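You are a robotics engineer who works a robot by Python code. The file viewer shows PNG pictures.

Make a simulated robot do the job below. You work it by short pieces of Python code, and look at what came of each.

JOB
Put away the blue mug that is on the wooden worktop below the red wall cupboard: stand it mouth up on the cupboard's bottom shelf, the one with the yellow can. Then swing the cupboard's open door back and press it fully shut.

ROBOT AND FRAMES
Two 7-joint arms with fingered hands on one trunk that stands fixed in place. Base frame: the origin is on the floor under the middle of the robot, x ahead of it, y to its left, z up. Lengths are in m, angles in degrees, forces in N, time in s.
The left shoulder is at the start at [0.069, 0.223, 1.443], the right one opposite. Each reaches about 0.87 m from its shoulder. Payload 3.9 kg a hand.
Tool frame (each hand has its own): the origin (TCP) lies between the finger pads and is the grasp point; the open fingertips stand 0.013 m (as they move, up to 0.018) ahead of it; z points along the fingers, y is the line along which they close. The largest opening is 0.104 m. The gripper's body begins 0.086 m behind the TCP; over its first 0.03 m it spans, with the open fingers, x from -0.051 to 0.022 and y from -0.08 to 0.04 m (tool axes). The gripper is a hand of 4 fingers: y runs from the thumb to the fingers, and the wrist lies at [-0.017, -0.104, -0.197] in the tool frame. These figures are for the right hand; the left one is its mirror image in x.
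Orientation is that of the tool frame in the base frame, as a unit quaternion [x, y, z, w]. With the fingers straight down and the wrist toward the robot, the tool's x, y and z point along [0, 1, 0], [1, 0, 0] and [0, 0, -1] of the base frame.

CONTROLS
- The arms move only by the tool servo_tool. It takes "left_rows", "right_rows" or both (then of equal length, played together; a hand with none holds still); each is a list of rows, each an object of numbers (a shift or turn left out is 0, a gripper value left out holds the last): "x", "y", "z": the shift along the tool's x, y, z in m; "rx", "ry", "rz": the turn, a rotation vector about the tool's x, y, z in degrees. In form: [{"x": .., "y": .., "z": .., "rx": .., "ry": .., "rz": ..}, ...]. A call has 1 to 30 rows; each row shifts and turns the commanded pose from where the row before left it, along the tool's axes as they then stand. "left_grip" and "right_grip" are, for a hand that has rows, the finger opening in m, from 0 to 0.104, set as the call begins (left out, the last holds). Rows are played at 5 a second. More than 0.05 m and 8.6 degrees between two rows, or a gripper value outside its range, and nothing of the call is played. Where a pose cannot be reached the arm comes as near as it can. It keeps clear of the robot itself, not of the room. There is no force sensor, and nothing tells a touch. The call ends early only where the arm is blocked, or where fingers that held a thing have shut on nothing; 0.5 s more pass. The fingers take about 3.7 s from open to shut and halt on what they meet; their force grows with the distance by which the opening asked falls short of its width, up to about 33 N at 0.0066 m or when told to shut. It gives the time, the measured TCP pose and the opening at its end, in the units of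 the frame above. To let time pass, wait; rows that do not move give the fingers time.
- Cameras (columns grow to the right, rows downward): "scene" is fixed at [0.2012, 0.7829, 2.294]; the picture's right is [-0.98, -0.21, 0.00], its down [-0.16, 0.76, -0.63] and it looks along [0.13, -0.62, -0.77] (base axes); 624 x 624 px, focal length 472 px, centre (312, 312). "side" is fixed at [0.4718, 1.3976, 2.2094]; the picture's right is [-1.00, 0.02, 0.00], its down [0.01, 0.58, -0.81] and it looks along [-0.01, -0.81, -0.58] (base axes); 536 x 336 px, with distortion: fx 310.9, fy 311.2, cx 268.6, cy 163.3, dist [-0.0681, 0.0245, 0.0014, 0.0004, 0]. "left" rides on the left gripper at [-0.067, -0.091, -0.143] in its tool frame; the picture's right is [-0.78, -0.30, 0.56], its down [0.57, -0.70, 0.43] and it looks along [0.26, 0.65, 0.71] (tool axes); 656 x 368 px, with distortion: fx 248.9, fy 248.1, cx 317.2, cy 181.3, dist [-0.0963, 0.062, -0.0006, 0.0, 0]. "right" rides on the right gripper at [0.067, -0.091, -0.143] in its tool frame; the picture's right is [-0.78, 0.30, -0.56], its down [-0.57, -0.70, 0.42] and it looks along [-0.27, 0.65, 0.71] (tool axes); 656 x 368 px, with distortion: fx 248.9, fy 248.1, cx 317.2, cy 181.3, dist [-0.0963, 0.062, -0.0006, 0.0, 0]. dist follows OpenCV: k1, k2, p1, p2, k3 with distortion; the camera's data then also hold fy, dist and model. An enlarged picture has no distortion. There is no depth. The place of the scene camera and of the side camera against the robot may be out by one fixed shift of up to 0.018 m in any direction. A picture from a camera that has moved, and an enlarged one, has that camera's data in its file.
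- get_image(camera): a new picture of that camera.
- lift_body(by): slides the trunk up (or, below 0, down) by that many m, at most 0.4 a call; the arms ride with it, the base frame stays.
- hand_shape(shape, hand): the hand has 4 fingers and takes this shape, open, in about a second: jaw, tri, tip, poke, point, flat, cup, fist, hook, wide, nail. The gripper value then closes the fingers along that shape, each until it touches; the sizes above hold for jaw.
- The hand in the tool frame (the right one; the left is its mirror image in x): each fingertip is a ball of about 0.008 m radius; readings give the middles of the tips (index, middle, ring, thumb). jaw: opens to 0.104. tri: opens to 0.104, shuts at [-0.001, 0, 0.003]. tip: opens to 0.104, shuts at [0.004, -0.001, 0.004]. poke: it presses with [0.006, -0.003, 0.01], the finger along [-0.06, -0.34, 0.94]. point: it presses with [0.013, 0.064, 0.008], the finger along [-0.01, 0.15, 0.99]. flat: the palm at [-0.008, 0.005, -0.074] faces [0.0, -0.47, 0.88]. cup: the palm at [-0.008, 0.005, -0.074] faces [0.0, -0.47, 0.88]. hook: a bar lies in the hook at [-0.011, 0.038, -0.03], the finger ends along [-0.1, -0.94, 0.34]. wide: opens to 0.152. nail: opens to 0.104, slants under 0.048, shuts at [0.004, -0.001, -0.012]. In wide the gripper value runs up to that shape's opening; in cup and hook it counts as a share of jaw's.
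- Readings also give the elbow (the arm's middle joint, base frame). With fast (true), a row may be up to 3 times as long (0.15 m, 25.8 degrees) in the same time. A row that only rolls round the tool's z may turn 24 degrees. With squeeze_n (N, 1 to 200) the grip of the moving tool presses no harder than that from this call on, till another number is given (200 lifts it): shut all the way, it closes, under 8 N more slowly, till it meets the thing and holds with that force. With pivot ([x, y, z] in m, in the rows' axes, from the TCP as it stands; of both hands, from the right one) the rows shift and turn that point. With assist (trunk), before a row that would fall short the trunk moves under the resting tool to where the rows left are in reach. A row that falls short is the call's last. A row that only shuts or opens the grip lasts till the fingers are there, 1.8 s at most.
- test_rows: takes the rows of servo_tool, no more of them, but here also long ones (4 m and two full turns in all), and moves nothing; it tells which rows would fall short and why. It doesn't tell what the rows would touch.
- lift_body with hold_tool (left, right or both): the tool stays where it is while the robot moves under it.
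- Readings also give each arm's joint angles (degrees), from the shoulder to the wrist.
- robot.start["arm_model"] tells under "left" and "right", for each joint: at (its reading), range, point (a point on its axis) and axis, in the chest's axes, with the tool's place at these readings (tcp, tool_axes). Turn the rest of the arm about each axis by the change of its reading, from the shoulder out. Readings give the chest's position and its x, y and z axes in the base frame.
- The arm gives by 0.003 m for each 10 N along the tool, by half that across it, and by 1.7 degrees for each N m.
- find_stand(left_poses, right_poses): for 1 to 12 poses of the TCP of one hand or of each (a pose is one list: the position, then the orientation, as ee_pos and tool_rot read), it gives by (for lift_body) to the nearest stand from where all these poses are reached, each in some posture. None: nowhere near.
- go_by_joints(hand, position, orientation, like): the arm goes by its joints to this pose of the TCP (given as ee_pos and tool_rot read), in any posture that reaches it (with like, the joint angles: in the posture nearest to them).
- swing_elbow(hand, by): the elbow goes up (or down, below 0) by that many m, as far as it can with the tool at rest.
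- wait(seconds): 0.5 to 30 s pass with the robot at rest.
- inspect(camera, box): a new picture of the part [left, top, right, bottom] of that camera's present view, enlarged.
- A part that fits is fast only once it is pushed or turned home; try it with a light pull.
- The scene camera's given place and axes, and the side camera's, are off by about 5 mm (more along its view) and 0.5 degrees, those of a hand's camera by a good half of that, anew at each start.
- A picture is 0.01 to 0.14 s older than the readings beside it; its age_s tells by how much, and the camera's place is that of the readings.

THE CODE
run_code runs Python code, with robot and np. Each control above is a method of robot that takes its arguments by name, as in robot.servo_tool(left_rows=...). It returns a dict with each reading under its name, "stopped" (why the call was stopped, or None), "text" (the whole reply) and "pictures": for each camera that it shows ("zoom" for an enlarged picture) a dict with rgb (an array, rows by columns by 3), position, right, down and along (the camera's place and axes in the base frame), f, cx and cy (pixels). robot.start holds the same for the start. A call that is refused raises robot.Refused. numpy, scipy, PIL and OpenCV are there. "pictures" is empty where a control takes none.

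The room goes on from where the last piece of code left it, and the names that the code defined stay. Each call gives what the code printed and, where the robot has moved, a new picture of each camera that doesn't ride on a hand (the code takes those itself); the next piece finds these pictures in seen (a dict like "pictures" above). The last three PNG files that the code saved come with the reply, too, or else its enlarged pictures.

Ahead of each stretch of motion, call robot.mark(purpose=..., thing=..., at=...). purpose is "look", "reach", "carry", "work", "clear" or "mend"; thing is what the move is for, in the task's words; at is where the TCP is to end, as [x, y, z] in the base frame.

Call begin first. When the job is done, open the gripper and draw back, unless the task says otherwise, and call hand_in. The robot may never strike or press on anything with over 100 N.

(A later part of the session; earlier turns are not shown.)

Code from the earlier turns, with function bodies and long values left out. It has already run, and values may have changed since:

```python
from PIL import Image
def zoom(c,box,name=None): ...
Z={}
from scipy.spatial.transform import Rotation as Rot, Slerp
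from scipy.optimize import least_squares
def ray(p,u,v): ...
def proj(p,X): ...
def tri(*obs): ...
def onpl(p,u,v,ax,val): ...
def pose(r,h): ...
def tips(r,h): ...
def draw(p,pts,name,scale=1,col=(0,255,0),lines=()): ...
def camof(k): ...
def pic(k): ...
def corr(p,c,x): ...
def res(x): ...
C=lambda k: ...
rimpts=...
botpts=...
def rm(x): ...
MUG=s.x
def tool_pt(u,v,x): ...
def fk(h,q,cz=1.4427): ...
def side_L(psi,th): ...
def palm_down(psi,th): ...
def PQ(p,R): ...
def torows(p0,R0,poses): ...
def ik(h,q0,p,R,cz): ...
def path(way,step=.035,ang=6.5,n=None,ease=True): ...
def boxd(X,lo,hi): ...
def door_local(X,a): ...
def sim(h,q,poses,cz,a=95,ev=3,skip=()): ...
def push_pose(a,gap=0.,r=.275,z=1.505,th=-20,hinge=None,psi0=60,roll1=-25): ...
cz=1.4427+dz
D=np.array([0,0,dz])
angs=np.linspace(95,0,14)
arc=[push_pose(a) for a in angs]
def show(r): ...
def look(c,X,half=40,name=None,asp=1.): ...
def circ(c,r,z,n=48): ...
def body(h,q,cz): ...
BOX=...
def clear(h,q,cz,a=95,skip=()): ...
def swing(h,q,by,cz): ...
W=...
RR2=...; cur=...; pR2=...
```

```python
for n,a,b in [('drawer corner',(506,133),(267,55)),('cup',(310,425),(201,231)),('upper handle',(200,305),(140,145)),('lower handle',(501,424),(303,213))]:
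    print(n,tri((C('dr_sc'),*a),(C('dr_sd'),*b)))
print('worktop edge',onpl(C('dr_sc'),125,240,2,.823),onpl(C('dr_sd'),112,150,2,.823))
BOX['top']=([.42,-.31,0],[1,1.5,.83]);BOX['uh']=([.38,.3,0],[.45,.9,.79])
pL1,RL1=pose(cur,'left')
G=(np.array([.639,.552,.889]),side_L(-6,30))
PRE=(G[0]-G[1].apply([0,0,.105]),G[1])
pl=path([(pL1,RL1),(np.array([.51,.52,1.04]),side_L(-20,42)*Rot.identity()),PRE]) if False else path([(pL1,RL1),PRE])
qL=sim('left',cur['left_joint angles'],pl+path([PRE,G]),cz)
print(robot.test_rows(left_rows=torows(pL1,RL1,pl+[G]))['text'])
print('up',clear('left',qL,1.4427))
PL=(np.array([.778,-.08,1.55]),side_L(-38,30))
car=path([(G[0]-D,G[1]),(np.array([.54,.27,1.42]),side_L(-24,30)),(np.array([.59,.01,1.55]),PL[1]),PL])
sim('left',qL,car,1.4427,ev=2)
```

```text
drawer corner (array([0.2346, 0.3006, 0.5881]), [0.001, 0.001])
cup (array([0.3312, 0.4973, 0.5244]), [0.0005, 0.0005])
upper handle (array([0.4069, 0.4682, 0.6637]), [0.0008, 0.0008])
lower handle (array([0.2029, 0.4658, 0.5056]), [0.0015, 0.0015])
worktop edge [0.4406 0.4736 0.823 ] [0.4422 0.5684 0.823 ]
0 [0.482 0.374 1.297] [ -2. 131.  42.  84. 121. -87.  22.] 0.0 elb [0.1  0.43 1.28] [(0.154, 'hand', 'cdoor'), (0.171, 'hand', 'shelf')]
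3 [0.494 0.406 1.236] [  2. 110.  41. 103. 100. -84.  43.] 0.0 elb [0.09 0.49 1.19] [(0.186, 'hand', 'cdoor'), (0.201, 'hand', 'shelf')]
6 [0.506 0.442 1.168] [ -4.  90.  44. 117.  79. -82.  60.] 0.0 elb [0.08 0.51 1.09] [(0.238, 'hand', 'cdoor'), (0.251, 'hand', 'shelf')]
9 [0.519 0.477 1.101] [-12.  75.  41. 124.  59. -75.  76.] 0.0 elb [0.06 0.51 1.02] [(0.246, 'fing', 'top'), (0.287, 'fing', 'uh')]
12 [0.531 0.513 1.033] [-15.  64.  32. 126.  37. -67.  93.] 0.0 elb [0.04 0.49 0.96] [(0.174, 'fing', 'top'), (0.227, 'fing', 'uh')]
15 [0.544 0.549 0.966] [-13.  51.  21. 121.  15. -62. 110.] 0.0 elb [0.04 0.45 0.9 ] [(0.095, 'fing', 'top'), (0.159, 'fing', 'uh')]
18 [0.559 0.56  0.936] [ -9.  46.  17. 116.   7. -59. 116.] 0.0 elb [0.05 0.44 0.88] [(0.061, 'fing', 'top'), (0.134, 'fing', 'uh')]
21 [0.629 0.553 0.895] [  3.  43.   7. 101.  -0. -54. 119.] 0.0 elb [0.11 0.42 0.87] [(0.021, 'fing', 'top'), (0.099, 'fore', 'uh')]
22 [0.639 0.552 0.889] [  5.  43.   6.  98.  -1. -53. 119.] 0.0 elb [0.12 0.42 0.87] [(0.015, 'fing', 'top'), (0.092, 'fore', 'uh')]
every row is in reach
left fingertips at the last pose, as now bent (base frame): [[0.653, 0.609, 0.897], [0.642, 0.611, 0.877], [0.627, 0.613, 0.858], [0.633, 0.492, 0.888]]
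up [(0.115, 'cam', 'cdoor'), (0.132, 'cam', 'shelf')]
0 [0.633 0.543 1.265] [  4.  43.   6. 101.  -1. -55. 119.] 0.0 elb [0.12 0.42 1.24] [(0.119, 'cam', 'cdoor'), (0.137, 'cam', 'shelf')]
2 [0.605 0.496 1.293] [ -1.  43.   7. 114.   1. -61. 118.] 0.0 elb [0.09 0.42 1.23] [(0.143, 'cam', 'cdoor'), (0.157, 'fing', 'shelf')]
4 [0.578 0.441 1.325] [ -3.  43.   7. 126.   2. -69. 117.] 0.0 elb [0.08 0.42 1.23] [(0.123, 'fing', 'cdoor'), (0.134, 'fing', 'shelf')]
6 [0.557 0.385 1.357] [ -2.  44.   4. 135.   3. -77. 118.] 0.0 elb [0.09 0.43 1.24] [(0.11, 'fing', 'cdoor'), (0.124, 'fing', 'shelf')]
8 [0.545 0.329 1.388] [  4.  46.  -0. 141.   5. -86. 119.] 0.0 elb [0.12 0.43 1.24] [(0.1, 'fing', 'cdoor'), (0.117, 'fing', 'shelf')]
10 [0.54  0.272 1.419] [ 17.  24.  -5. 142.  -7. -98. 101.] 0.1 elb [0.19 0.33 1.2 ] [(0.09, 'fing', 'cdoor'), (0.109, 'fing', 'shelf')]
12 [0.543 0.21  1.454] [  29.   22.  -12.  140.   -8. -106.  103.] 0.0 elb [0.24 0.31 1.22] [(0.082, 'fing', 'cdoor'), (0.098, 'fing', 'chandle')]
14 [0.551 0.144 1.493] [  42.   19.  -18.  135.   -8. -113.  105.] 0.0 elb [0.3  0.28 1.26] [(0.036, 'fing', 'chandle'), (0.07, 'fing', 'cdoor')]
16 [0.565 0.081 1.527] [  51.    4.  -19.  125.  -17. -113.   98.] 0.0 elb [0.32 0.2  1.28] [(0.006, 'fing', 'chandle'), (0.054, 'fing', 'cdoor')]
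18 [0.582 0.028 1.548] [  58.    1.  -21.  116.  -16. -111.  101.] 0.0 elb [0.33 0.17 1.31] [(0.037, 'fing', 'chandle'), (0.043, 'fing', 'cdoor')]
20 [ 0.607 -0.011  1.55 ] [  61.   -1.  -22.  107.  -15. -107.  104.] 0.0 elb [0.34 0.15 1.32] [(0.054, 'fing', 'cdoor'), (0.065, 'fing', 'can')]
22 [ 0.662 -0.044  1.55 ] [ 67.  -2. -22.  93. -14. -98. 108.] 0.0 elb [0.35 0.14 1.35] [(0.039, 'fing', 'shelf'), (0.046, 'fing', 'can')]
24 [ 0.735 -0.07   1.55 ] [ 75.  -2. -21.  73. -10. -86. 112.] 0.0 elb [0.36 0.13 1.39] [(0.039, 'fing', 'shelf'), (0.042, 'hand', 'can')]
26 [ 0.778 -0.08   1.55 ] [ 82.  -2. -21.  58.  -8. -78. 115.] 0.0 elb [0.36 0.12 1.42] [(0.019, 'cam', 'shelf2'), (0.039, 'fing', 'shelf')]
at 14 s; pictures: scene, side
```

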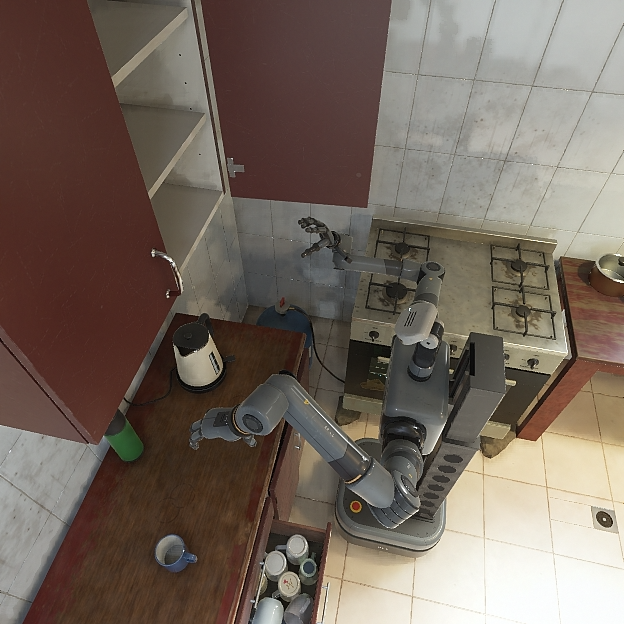

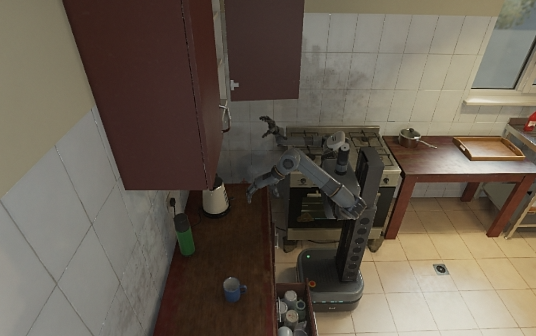

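```python
print('handle outline',[onpl(C('m_sd'),u,v,1,.552) for u,v in [(336,158),(315,143),(312,177)]])
TH=25
G=(np.array([.638,.552,.889]),side_L(-6,TH))
PRE=(G[0]-G[1].apply([0,0,.095]),G[1])
pl=path([(pL1,RL1),PRE]);rows=torows(pL1,RL1,pl)
qL=sim('left',cur['left_joint angles'],pl+path([PRE,G]),cz,ev=6)
RPL=side_L(-35,TH)
car=path([G,(G[0]+[-.003,-.025,.06],G[1]),(np.array([.61,-.04,1.55])+D,RPL)])
q=sim('left',qL,car,cz,ev=4)
sim('left',q,path([(np.array([.61,-.04,1.55]),RPL),(np.array([.778,-.08,1.545]),RPL)]),1.4427)
t=robot.test_rows(left_rows=rows)['text'];print(t);assert t.startswith('every')
robot.mark(purpose='reach',thing='blue mug',at=[float(v) for v in G[0]])
cur=robot.servo_tool(left_rows=rows,left_grip=.104);show(cur)
z,p=look('left',[.635,.552,.88],90,'a.png',1.7);Z['m3_l']=z
draw(z,tips(cur,'left'),'a.png',2,lines=[circ(MUG,MUG[3],MUG[2]),circ(MUG,MUG[5],MUG[4])])
z,p=look('scene',[.58,.552,.90],60);Z['m3_sc']=z
draw(C('m3_sc'),tips(cur,'left'),'b.png',1,lines=[circ(MUG,MUG[3],MUG[2])])
z,p=look('side',[.58,.552,.90],32,None,1.6);Z['m3_sd']=z
draw(C('m3_sd'),tips(cur,'left'),'c.png',2,lines=[circ(MUG,MUG[3],MUG[2])])
```

```text
handle outline [array([0.5655, 0.552 , 0.8769]), array([0.5816, 0.552 , 0.8984]), array([0.5864, 0.552 , 0.8498])]
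0 [0.482 0.374 1.297] [ -2. 131.  42.  84. 121. -87.  22.] 0.0 elb [0.1  0.43 1.28] [(0.154, 'hand', 'cdoor'), (0.171, 'hand', 'shelf')]
6 [0.508 0.442 1.164] [ -5.  88.  44. 118.  78. -80.  60.] 0.0 elb [0.08 0.51 1.08] [(0.243, 'hand', 'cdoor'), (0.255, 'hand', 'shelf')]
12 [0.534 0.513 1.024] [-15.  59.  30. 126.  33. -63.  93.] 0.0 elb [0.04 0.48 0.94] [(0.164, 'fing', 'top'), (0.219, 'fing', 'uh')]
18 [0.562 0.56  0.925] [ -8.  37.  18. 114.   1. -53. 113.] 0.0 elb [0.06 0.4  0.85] [(0.049, 'fing', 'top'), (0.121, 'hand', 'uh')]
22 [0.638 0.552 0.889] [  5.  35.  10.  98.  -7. -48. 116.] 0.0 elb [0.12 0.39 0.84] [(0.013, 'fing', 'top'), (0.075, 'fore', 'uh')]
0 [0.637 0.548 0.901] [  5.  35.  10. 100.  -6. -50. 116.] 0.0 elb [0.13 0.39 0.84] [(0.025, 'fing', 'top'), (0.083, 'fore', 'uh')]
4 [0.632 0.489 0.992] [ 11.  38.   9. 112.  -2. -67. 114.] 0.0 elb [0.15 0.4  0.86] [(0.116, 'fing', 'top'), (0.124, 'upper', 'drawer')]
8 [0.626 0.398 1.065] [ 20.  39.   3. 121.  -0. -83. 113.] 0.0 elb [0.2  0.4  0.88] [(0.127, 'upper', 'uh'), (0.137, 'fore', 'top')]
12 [0.62  0.282 1.125] [ 35.  37.  -8. 126.   1. -96. 114.] 0.0 elb [0.26 0.37 0.91] [(0.09, 'upper', 'uh'), (0.1, 'upper', 'top')]
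16 [0.615 0.138 1.165] [  52.   28.  -22.  122.   -1. -106.  119.] 0.0 elb [0.33 0.31 0.94] [(0.073, 'upper', 'top'), (0.089, 'upper', 'uh')]
20 [ 0.61  -0.023  1.18 ] [  66.   15.  -35.  110.   -3. -107.  126.] 0.0 elb [0.36 0.22 0.99] [(0.064, 'fing', 'kettle'), (0.091, 'upper', 'top')]
21 [ 0.61 -0.04  1.18] [  67.   13.  -36.  108.   -4. -107.  127.] 0.0 elb [0.36 0.21 0.99] [(0.064, 'fing', 'kettle'), (0.094, 'upper', 'top')]
0 [ 0.621 -0.043  1.55 ] [  68.   13.  -36.  105.   -3. -105.  128.] 0.0 elb [0.36 0.21 1.36] [(0.055, 'fing', 'shelf'), (0.071, 'fing', 'can')]
3 [ 0.71  -0.064  1.547] [ 74.  12. -37.  85.  -1. -91. 129.] 0.0 elb [0.37 0.19 1.39] [(0.034, 'fing', 'shelf'), (0.049, 'fing', 'can')]
6 [ 0.778 -0.08   1.545] [ 82.   8. -38.  64.   2. -78. 131.] 0.0 elb [0.37 0.16 1.43] [(0.029, 'cam', 'shelf2'), (0.032, 'fing', 'shelf')]
every row is in reach
left fingertips at the last pose, as now bent (base frame): [[0.565, 0.618, 0.939], [0.557, 0.62, 0.917], [0.543, 0.622, 0.897], [0.546, 0.501, 0.929]]
stopped: None clock 17.7
  left_ee_pos [0.5506, 0.5597, 0.9306]
  left_tool_rot [0.043, 0.841, -0.03, 0.538]
  left_gripper_width 0.1037
  left_joint angles [-8.9, 35.8, 19.6, 116.6, 2.3, -53.9, 111.8]
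  left_elbow [0.0534, 0.3958, 0.8425]
  right_ee_pos [0.479, -0.412, 1.1991]
  right_tool_rot [0.241, 0.631, 0.688, 0.264]
  right_gripper_width 0.1035
  right_joint angles [-28.6, 78.3, 26.9, 107.5, 43.3, 56.2, 56.7]
  right_elbow [0.0207, -0.5092, 1.0313]
  chest position [-0.0003, -0.0, 1.0732]
at 18 s; pictures: scene, side, a.png, b.png, c.png
```

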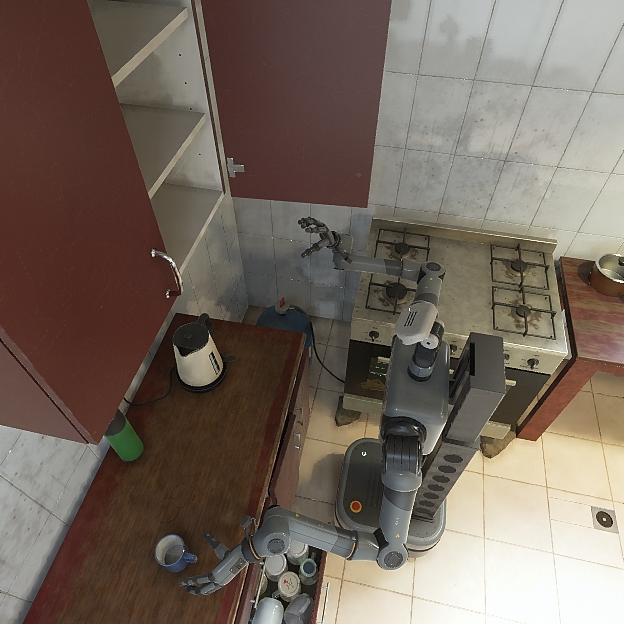

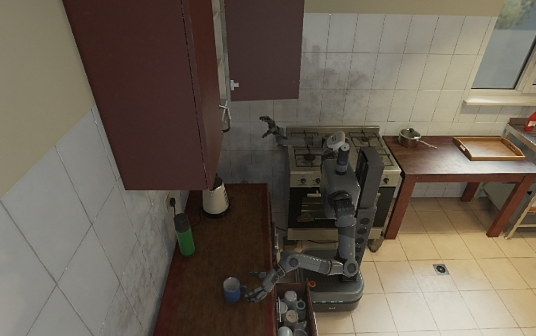

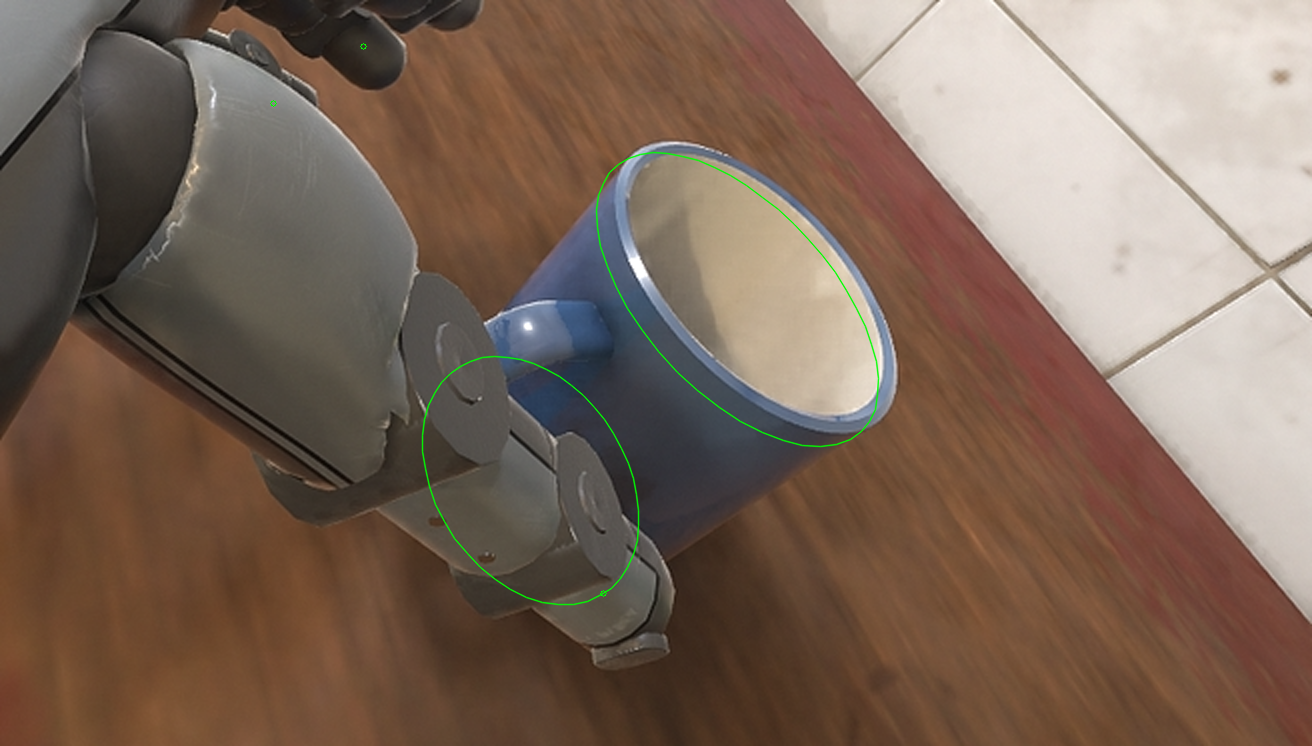

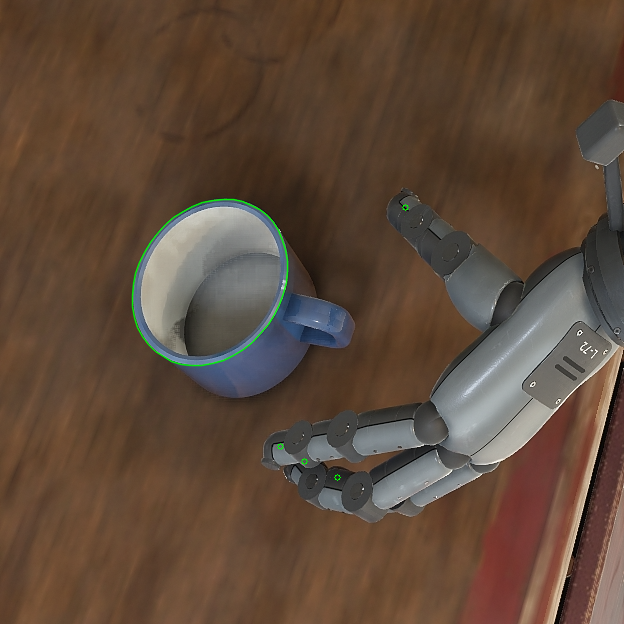

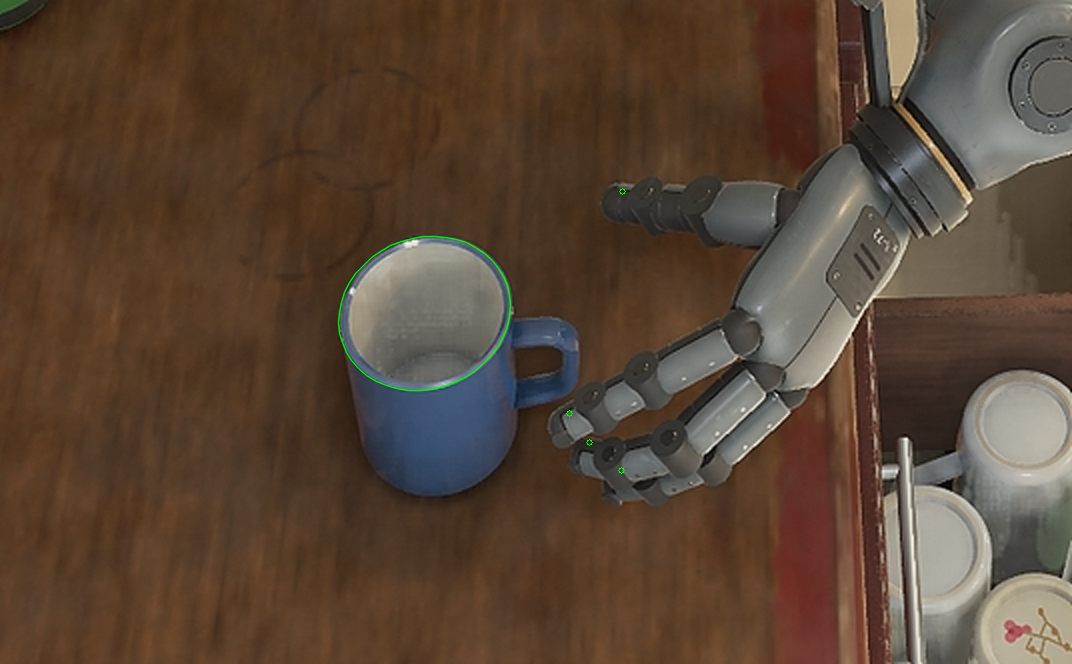

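```python
rim3=np.array([(614,198),(672,141),(790,195),(862,276),(897,370),(840,432),(720,384),(645,303)])/2
rim2=[(304,111),(353,170),(335,219),(280,118),(338,128)]
TL3=tips(cur,'left')
def rm(x):
    r=[]
    for k,pts,s in [('m3_l',rim3,.0005),('m2_l',rim2,.003),('m_l',rimpts['m_l'],.005)]:
        for u,v in pts: r.append((np.linalg.norm(onpl(Z[k],u,v,2,x[2])[:2]-x[:2])-x[3])/s)
    for k,off in [('m_sc',x[6:8]),('m_sd',x[8:10]),('m_r',x[10:12]),('m_l',x[12:14])]:
        for u,v in rimpts[k]: r.append((np.linalg.norm(onpl(C(k),u,v,2,x[2])[:2]+off-x[:2])-x[3])/.0007)
        for u,v in botpts[k]: r.append((np.linalg.norm(onpl(C(k),u,v,2,x[4])[:2]+off-x[:2])-x[5])/.0007)
        r+=list(off/.006)
    for k,off,u,v,X in [('m3_sc',x[6:8],404,208,TL3[3]),('m3_sc',x[6:8],279,450,TL3[0]),('m3_sd',x[8:10],309.5,101,TL3[3]),('m3_sd',x[8:10],284,212,TL3[0])]:
        r+=list((onpl(C(k),u,v,2,X[2])[:2]+off-X[:2])/.0015)
    return np.array(r)
s=least_squares(rm,np.r_[MUG,np.zeros(8)]);print(s.x,s.cost);MUG2=s.x[:6]
```

```text
[ 0.6327  0.551   0.9231  0.0389  0.8311  0.0361  0.0004 -0.002  -0.0003 -0.0058 -0.0003  0.0034 -0.001  -0.0002] 15.39688159640162
at 18 s; pictures: none, as the robot has not moved
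```

```python
G=(np.array([.6345,.551,.895]),side_L(-6,TH))
pm,Rm=pose(cur,'left');print((PRE[1].inv()*Rm).as_rotvec(degrees=True))
p0=(pm*2+PRE[0])/3
pl=path([(p0,PRE[1]),G],step=.018);rows=torows(p0,PRE[1],pl)
robot.mark(purpose='reach',thing='blue mug',at=[float(v) for v in G[0]])
cur=robot.servo_tool(left_rows=rows);show(cur)
def views(X,tag,ml=None):
    ml=[circ(MUG2,MUG2[3],MUG2[2])] if ml is None else ml
    z,p=look('left',X,100,None,1.7);Z[tag+'_l']=z;draw(z,[],'a.png',2,lines=ml)
    z,p=look('scene',X,52);Z[tag+'_sc']=z;draw(C(tag+'_sc'),[],'b.png',1)
    z,p=look('side',X,28,None,1.6);Z[tag+'_sd']=z;draw(C(tag+'_sd'),[],'c.png',2)
views([.62,.551,.90],'m4')
```

```text
[ 0.1081 -0.2279 -0.2148]
stopped: None clock 19.7
  left_ee_pos [0.6357, 0.5511, 0.8939]
  left_tool_rot [0.043, 0.842, -0.03, 0.538]
  left_gripper_width 0.1037
  left_joint angles [5.1, 33.5, 11.3, 99.1, -6.1, -48.8, 114.6]
  left_elbow [0.1249, 0.3861, 0.8401]
  right_ee_pos [0.4791, -0.412, 1.1991]
  right_tool_rot [0.242, 0.631, 0.688, 0.265]
  right_gripper_width 0.1035
  right_joint angles [-28.6, 78.3, 26.9, 107.5, 43.3, 56.2, 56.7]
  right_elbow [0.0207, -0.5092, 1.0313]
  chest position [-0.0002, -0.0, 1.0734]
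at 20 s; pictures: scene, side, a.png, b.png, c.png
```

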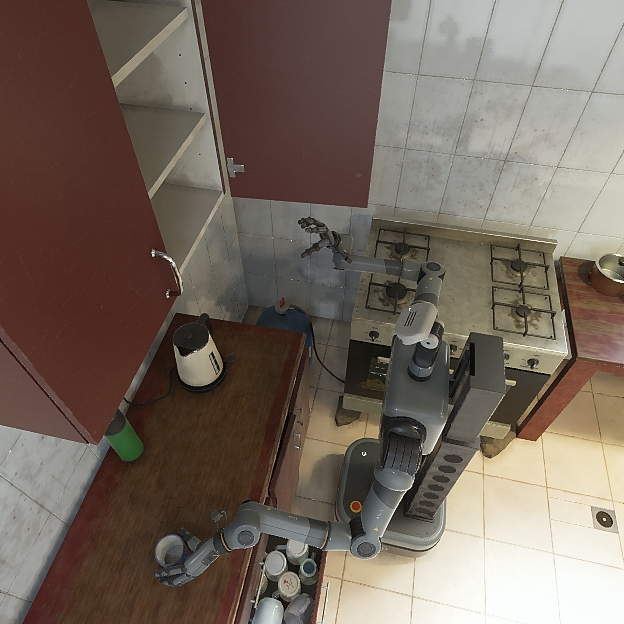

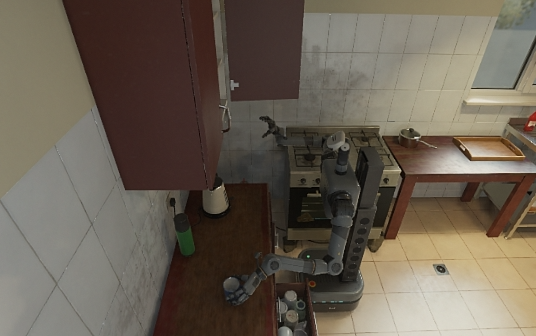

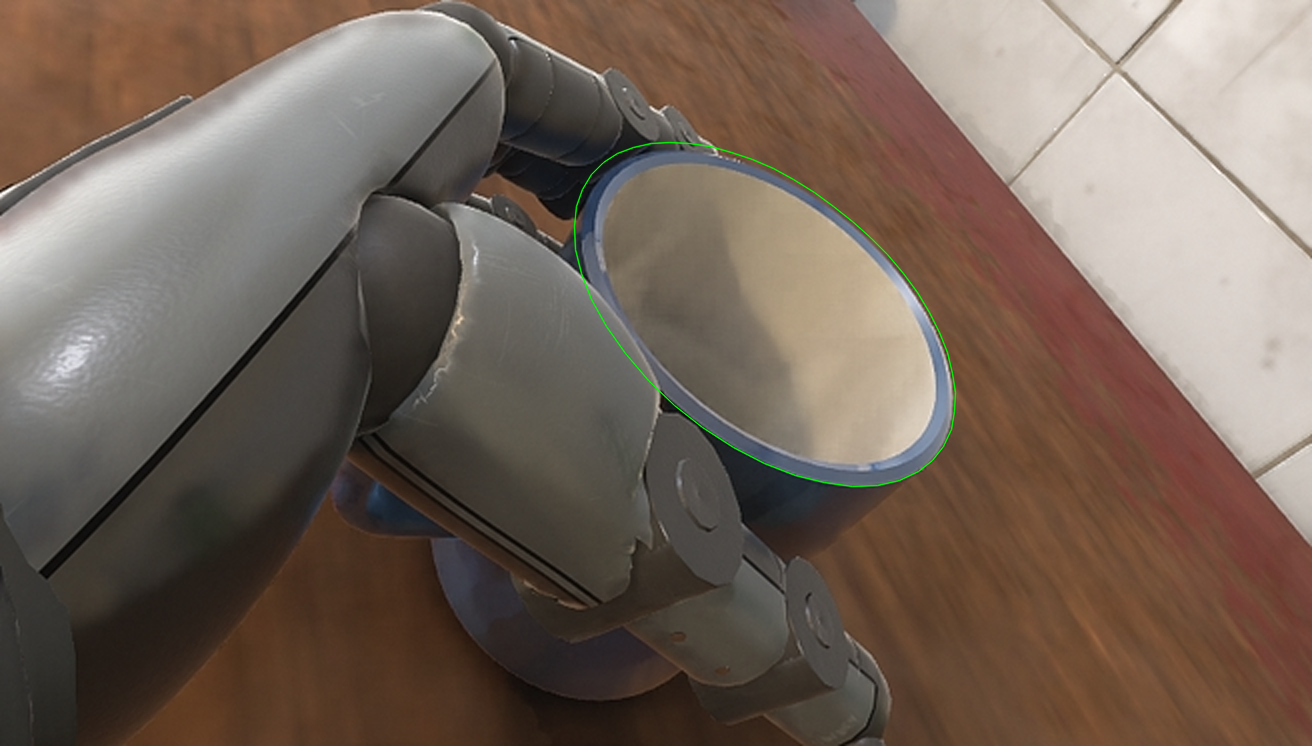

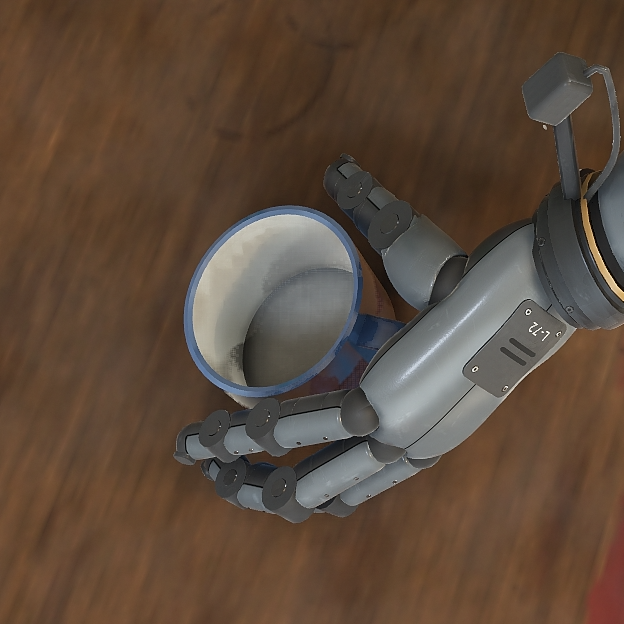

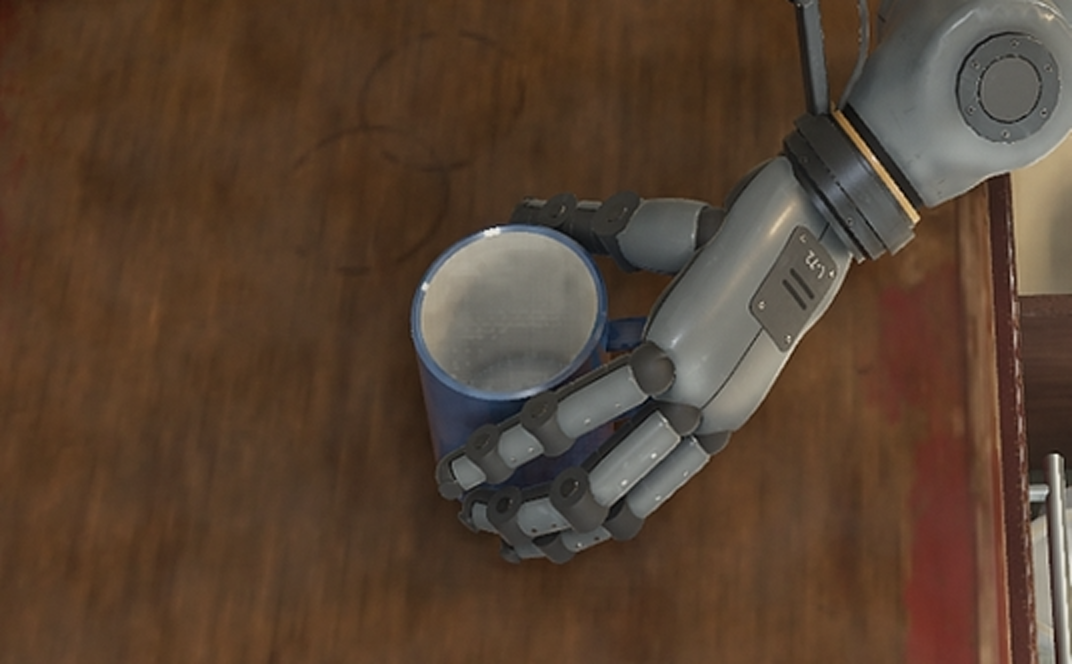

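```python
cur=robot.servo_tool(left_rows=[{'x':0}],left_grip=0.,squeeze_n=18);show(cur);print(cur['left_fingertips'])
views([.62,.551,.90],'m5')
```

```text
stopped: None clock 21.8
  left_ee_pos [0.6358, 0.5511, 0.8941]
  left_tool_rot [0.043, 0.842, -0.03, 0.538]
  left_gripper_width 0.0681
  left_joint angles [5.1, 33.6, 11.3, 99.1, -6.1, -48.8, 114.6]
  left_elbow [0.128, 0.3841, 0.8388]
  right_ee_pos [0.4792, -0.412, 1.1991]
  right_tool_rot [0.242, 0.631, 0.688, 0.265]
  right_gripper_width 0.1035
  right_joint angles [-28.6, 78.3, 26.9, 107.5, 43.3, 56.3, 56.7]
  right_elbow [0.0207, -0.5092, 1.0313]
  chest position [-0.0001, -0.0, 1.0734]
[[-0.0107, 0.0402, 0.0039], [0.0111, 0.0423, 0.0045], [0.0332, 0.0412, 0.0001], [-0.0003, -0.0436, 0.0032]]
at 22 s; pictures: scene, side, a.png, b.png, c.png
```

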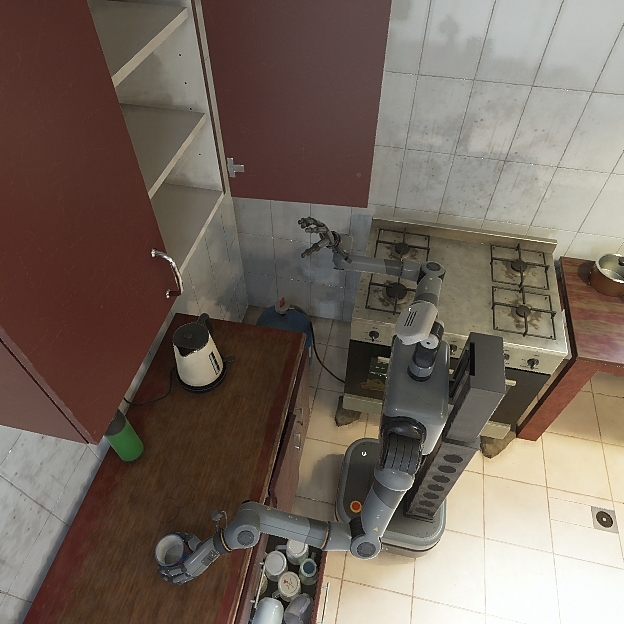

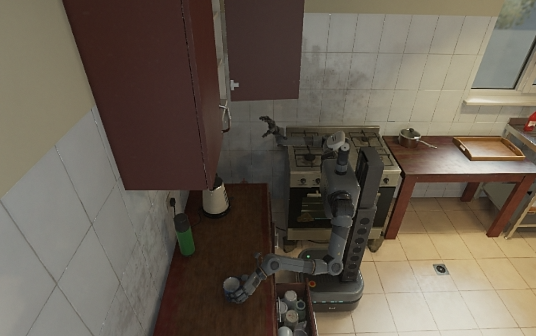

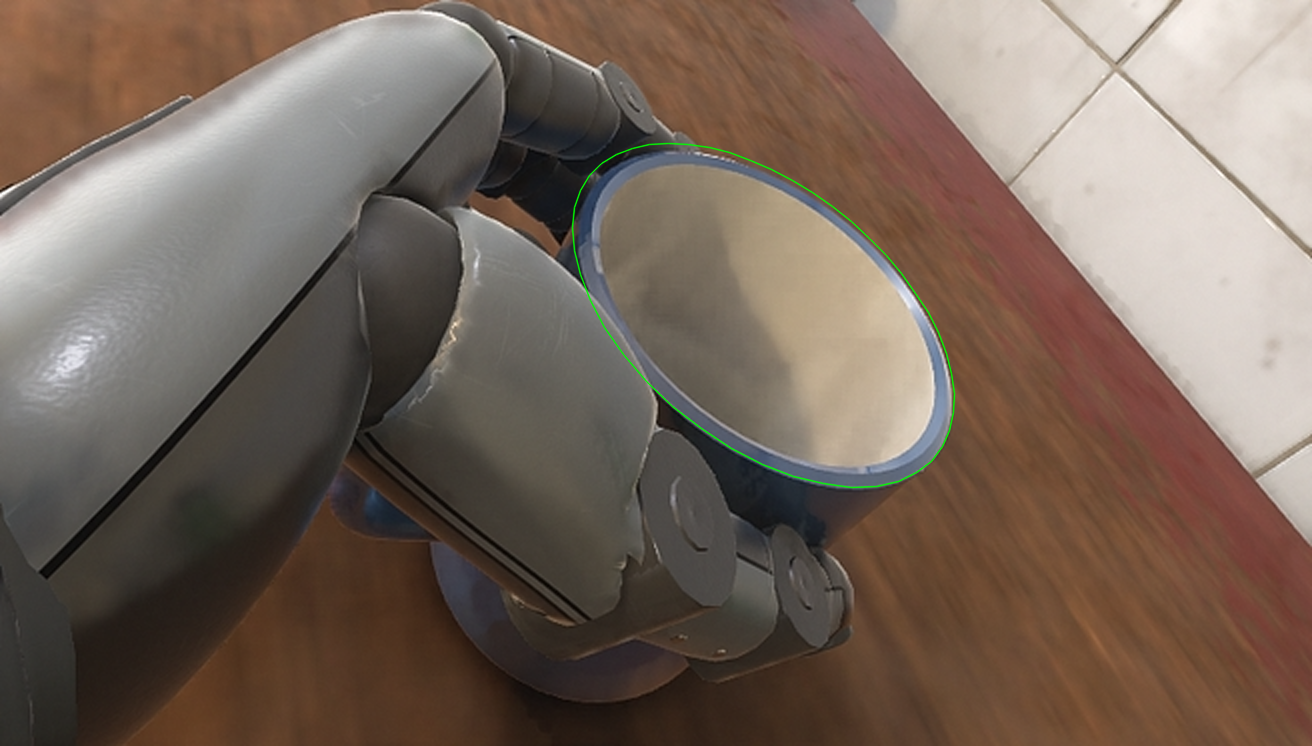

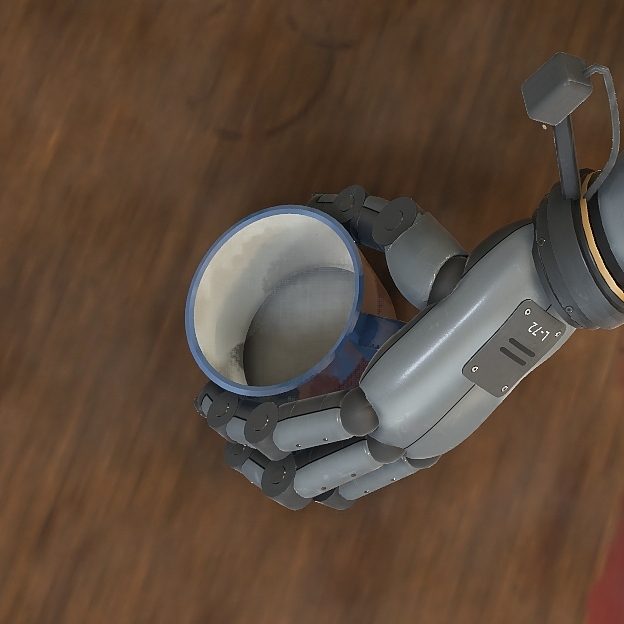

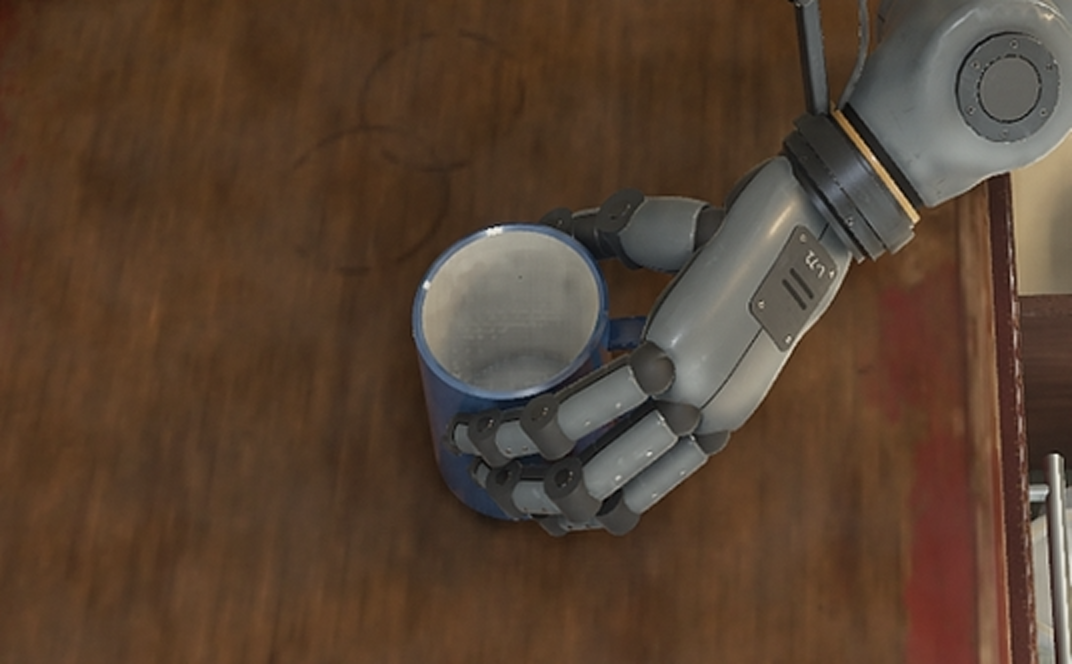

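```python
GM=pose(cur,'left')
UP=(G[0]+[-.002,-.012,.055],G[1])
FR=(np.array([.61,-.04,1.56])+D,RPL)
robot.mark(purpose='carry',thing='blue mug',at=[.778,-.08,1.531])
pl=[(G[0]+(UP[0]-G[0])*f,G[1]) for f in (.12,.36,.7,1.)]
cur=robot.servo_tool(left_rows=torows(*G,pl));show(cur);print(cur['left_fingertips'])
views(np.array([.62,.551,.90])+UP[0]-G[0],'m6',[circ(MUG2,MUG2[3],MUG2[2])+pose(cur,'left')[0]-GM[0]])
```

```text
stopped: None clock 23.0
  left_ee_pos [0.6332, 0.5389, 0.9487]
  left_tool_rot [0.043, 0.842, -0.03, 0.536]
  left_gripper_width 0.0679
  left_joint angles [7.7, 36.9, 11.8, 104.9, -2.0, -57.7, 112.8]
  left_elbow [0.1391, 0.4007, 0.8529]
  right_ee_pos [0.4795, -0.4119, 1.199]
  right_tool_rot [0.242, 0.631, 0.688, 0.266]
  right_gripper_width 0.1035
  right_joint angles [-28.6, 78.3, 26.9, 107.5, 43.3, 56.2, 56.7]
  right_elbow [0.0207, -0.5092, 1.0313]
  chest position [0.0002, 0.0001, 1.0733]
[[-0.0107, 0.0402, 0.0039], [0.0108, 0.0428, 0.0041], [0.0332, 0.0412, 0.0001], [-0.0003, -0.0436, 0.0032]]
at 23 s; pictures: scene, side, a.png, b.png, c.png
```

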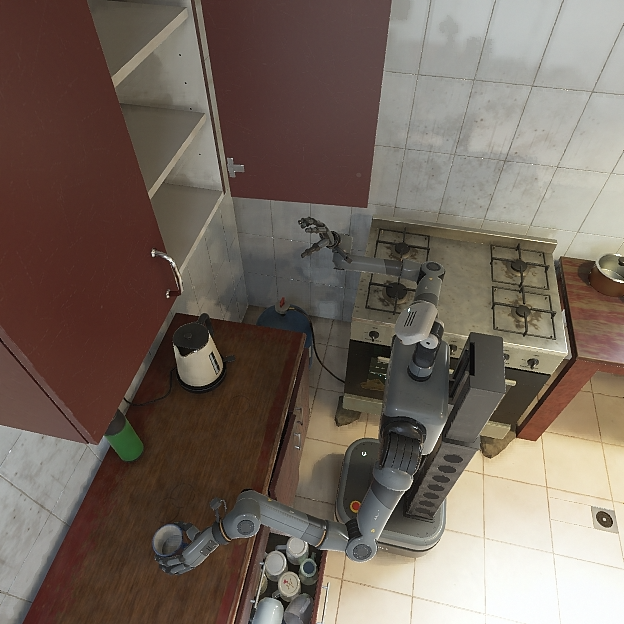

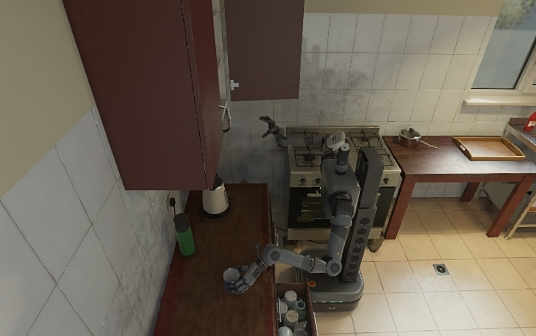

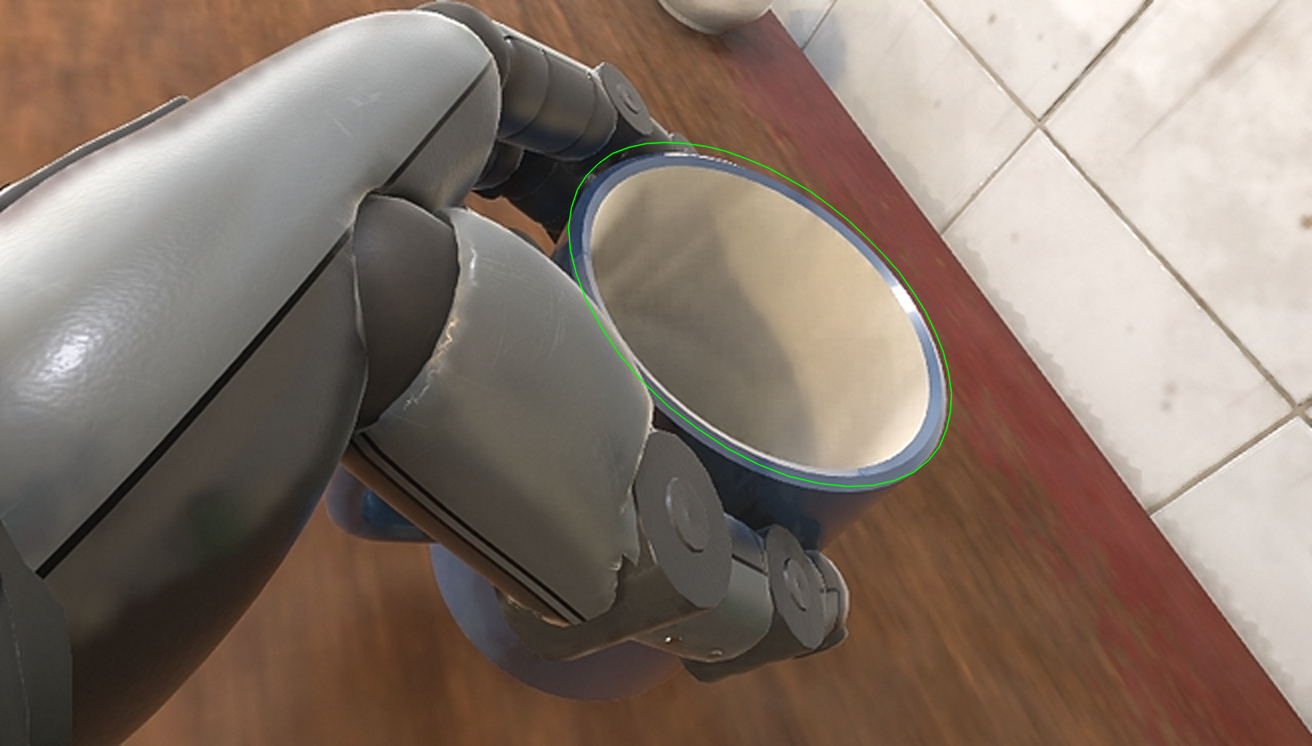

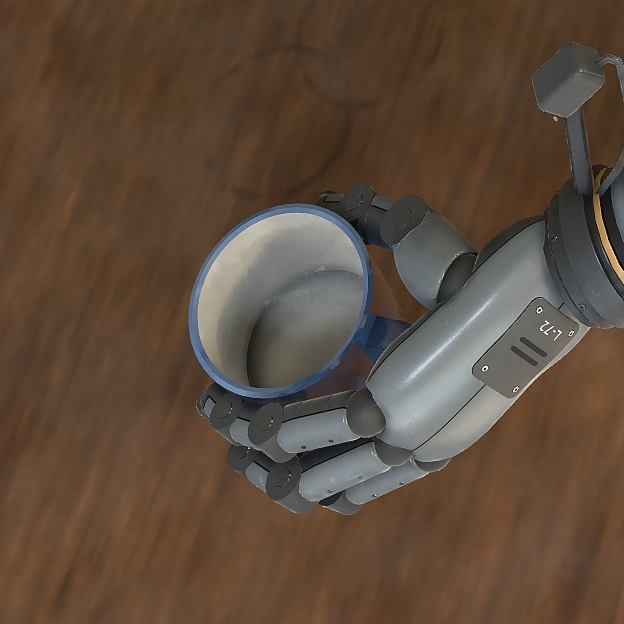

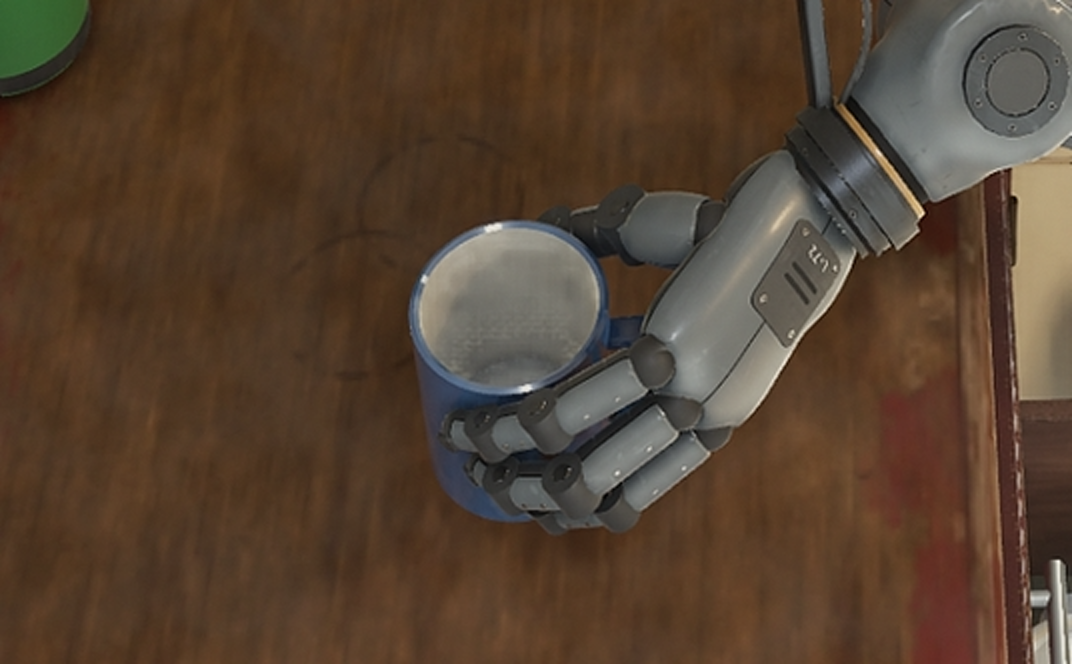

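```python
car=path([UP,(np.array([.625,.30,1.11]),side_L(-19,TH)),FR]);rows=torows(*UP,car)
q=sim('left',cur['left_joint angles'],car,cz,ev=2)
for c in np.linspace(cz,1.4427,6): print(round(c,2),clear('left',q,c),clear('right',cur['right_joint angles'],c))
t=robot.test_rows(left_rows=rows)['text'];print(t);assert t.startswith('every')
qq=np.array(cur['left_joint angles']);mn=9
for p,R in car:
    qq,e=ik('left',qq,p,R,cz);mn=min(mn,clear('left',qq,cz)[0][0])
print(mn);assert mn>.045
robot.mark(purpose='carry',thing='blue mug',at=[.778,-.08,1.531])
cur=robot.servo_tool(left_rows=rows);show(cur);print(cur['left_fingertips'])
for c,n in (('left','a.png'),('right','b.png')):
    p=robot.get_image(camera=c)['pictures'][c];Z['f7_'+c[0]]=p;Image.fromarray(p['rgb']).resize((1312,736),Image.LANCZOS).save(n)
```

```text
0 [0.632 0.53  0.958] [  8.  37.  12. 106.  -2. -59. 112.] 0.0 elb [0.14 0.4  0.85] [(0.083, 'fing', 'top'), (0.116, 'fore', 'uh')]
2 [0.631 0.485 0.997] [ 11.  38.  10. 113.   0. -67. 112.] 0.0 elb [0.15 0.4  0.86] [(0.121, 'fing', 'top'), (0.125, 'upper', 'drawer')]
4 [0.629 0.431 1.039] [ 16.  39.   6. 119.   1. -76. 112.] 0.0 elb [0.18 0.4  0.87] [(0.133, 'upper', 'drawer'), (0.136, 'fore', 'top')]
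6 [0.628 0.375 1.075] [ 22.  39.   2. 123.   2. -84. 112.] 0.0 elb [0.21 0.4  0.88] [(0.121, 'upper', 'uh'), (0.137, 'fore', 'top')]
8 [0.626 0.317 1.103] [ 29.  38.  -4. 125.   2. -91. 113.] 0.0 elb [0.24 0.38 0.89] [(0.1, 'upper', 'uh'), (0.117, 'upper', 'top')]
10 [0.623 0.257 1.125] [ 37.  36. -10. 125.   1. -97. 115.] 0.0 elb [0.27 0.37 0.91] [(0.086, 'upper', 'uh'), (0.094, 'upper', 'top')]
12 [0.621 0.195 1.146] [  45.   32.  -17.  124.   -0. -102.  117.] 0.0 elb [0.3  0.34 0.93] [(0.077, 'upper', 'top'), (0.082, 'upper', 'uh')]
14 [0.618 0.131 1.164] [  52.   28.  -23.  121.   -1. -106.  119.] 0.0 elb [0.33 0.31 0.95] [(0.072, 'upper', 'top'), (0.089, 'upper', 'uh')]
16 [0.615 0.065 1.178] [  59.   22.  -29.  117.   -2. -108.  122.] 0.0 elb [0.35 0.27 0.97] [(0.079, 'upper', 'top'), (0.08, 'fing', 'kettle')]
18 [ 0.612 -0.003  1.187] [  66.   16.  -33.  111.   -3. -108.  125.] 0.0 elb [0.36 0.23 0.99] [(0.071, 'fing', 'kettle'), (0.092, 'upper', 'top')]
20 [ 0.61 -0.04  1.19] [  69.   13.  -36.  107.   -3. -108.  127.] 0.0 elb [0.37 0.21 1.  ] [(0.073, 'fing', 'kettle'), (0.1, 'upper', 'top')]
1.07 [(0.073, 'fing', 'kettle'), (0.1, 'upper', 'top')] [(0.077, 'upper', 'stove'), (0.158, 'upper', 'knobs')]
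1.15 [(0.143, 'fing', 'kettle'), (0.164, 'fing', 'shelf')] [(0.134, 'fing', 'door'), (0.151, 'upper', 'stove')]
1.22 [(0.096, 'fing', 'shelf'), (0.121, 'fing', 'cdoor')] [(0.086, 'fing', 'door'), (0.141, 'fing', 'dhandle')]
1.29 [(0.037, 'fing', 'shelf'), (0.085, 'fing', 'can')] [(0.076, 'fing', 'door'), (0.109, 'fing', 'dhandle')]
1.37 [(0.038, 'fing', 'shelf'), (0.078, 'fing', 'can')] [(0.076, 'fing', 'door'), (0.099, 'cam', 'dhandle')]
1.44 [(0.071, 'fing', 'shelf'), (0.078, 'fing', 'can')] [(0.061, 'cam', 'dhandle'), (0.076, 'fing', 'door')]
every row is in reach
left fingertips at the last pose, as now bent (base frame): [[0.641, -0.011, 1.197], [0.635, -0.003, 1.178], [0.623, 0.002, 1.16], [0.589, -0.076, 1.189]]
0.07
stopped: None clock 27.7
  left_ee_pos [0.6119, -0.0384, 1.1899]
  left_tool_rot [0.254, 0.805, -0.163, 0.511]
  left_gripper_width 0.0689
  left_joint angles [69.1, 14.3, -36.0, 107.3, -1.4, -107.6, 127.6]
  left_elbow [0.3664, 0.2108, 0.9986]
  right_ee_pos [0.4783, -0.4115, 1.2005]
  right_tool_rot [0.242, 0.631, 0.688, 0.265]
  right_gripper_width 0.1035
  right_joint angles [-28.6, 78.3, 27.0, 107.5, 43.3, 56.2, 56.7]
  right_elbow [0.0207, -0.5092, 1.0313]
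  chest position [0.0002, -0.0002, 1.0727]
[[-0.0107, 0.0402, 0.0039], [0.0112, 0.0425, 0.0047], [0.0332, 0.0412, 0.0001], [-0.0003, -0.0436, 0.0032]]
at 28 s; pictures: scene, side, a.png, b.png
```

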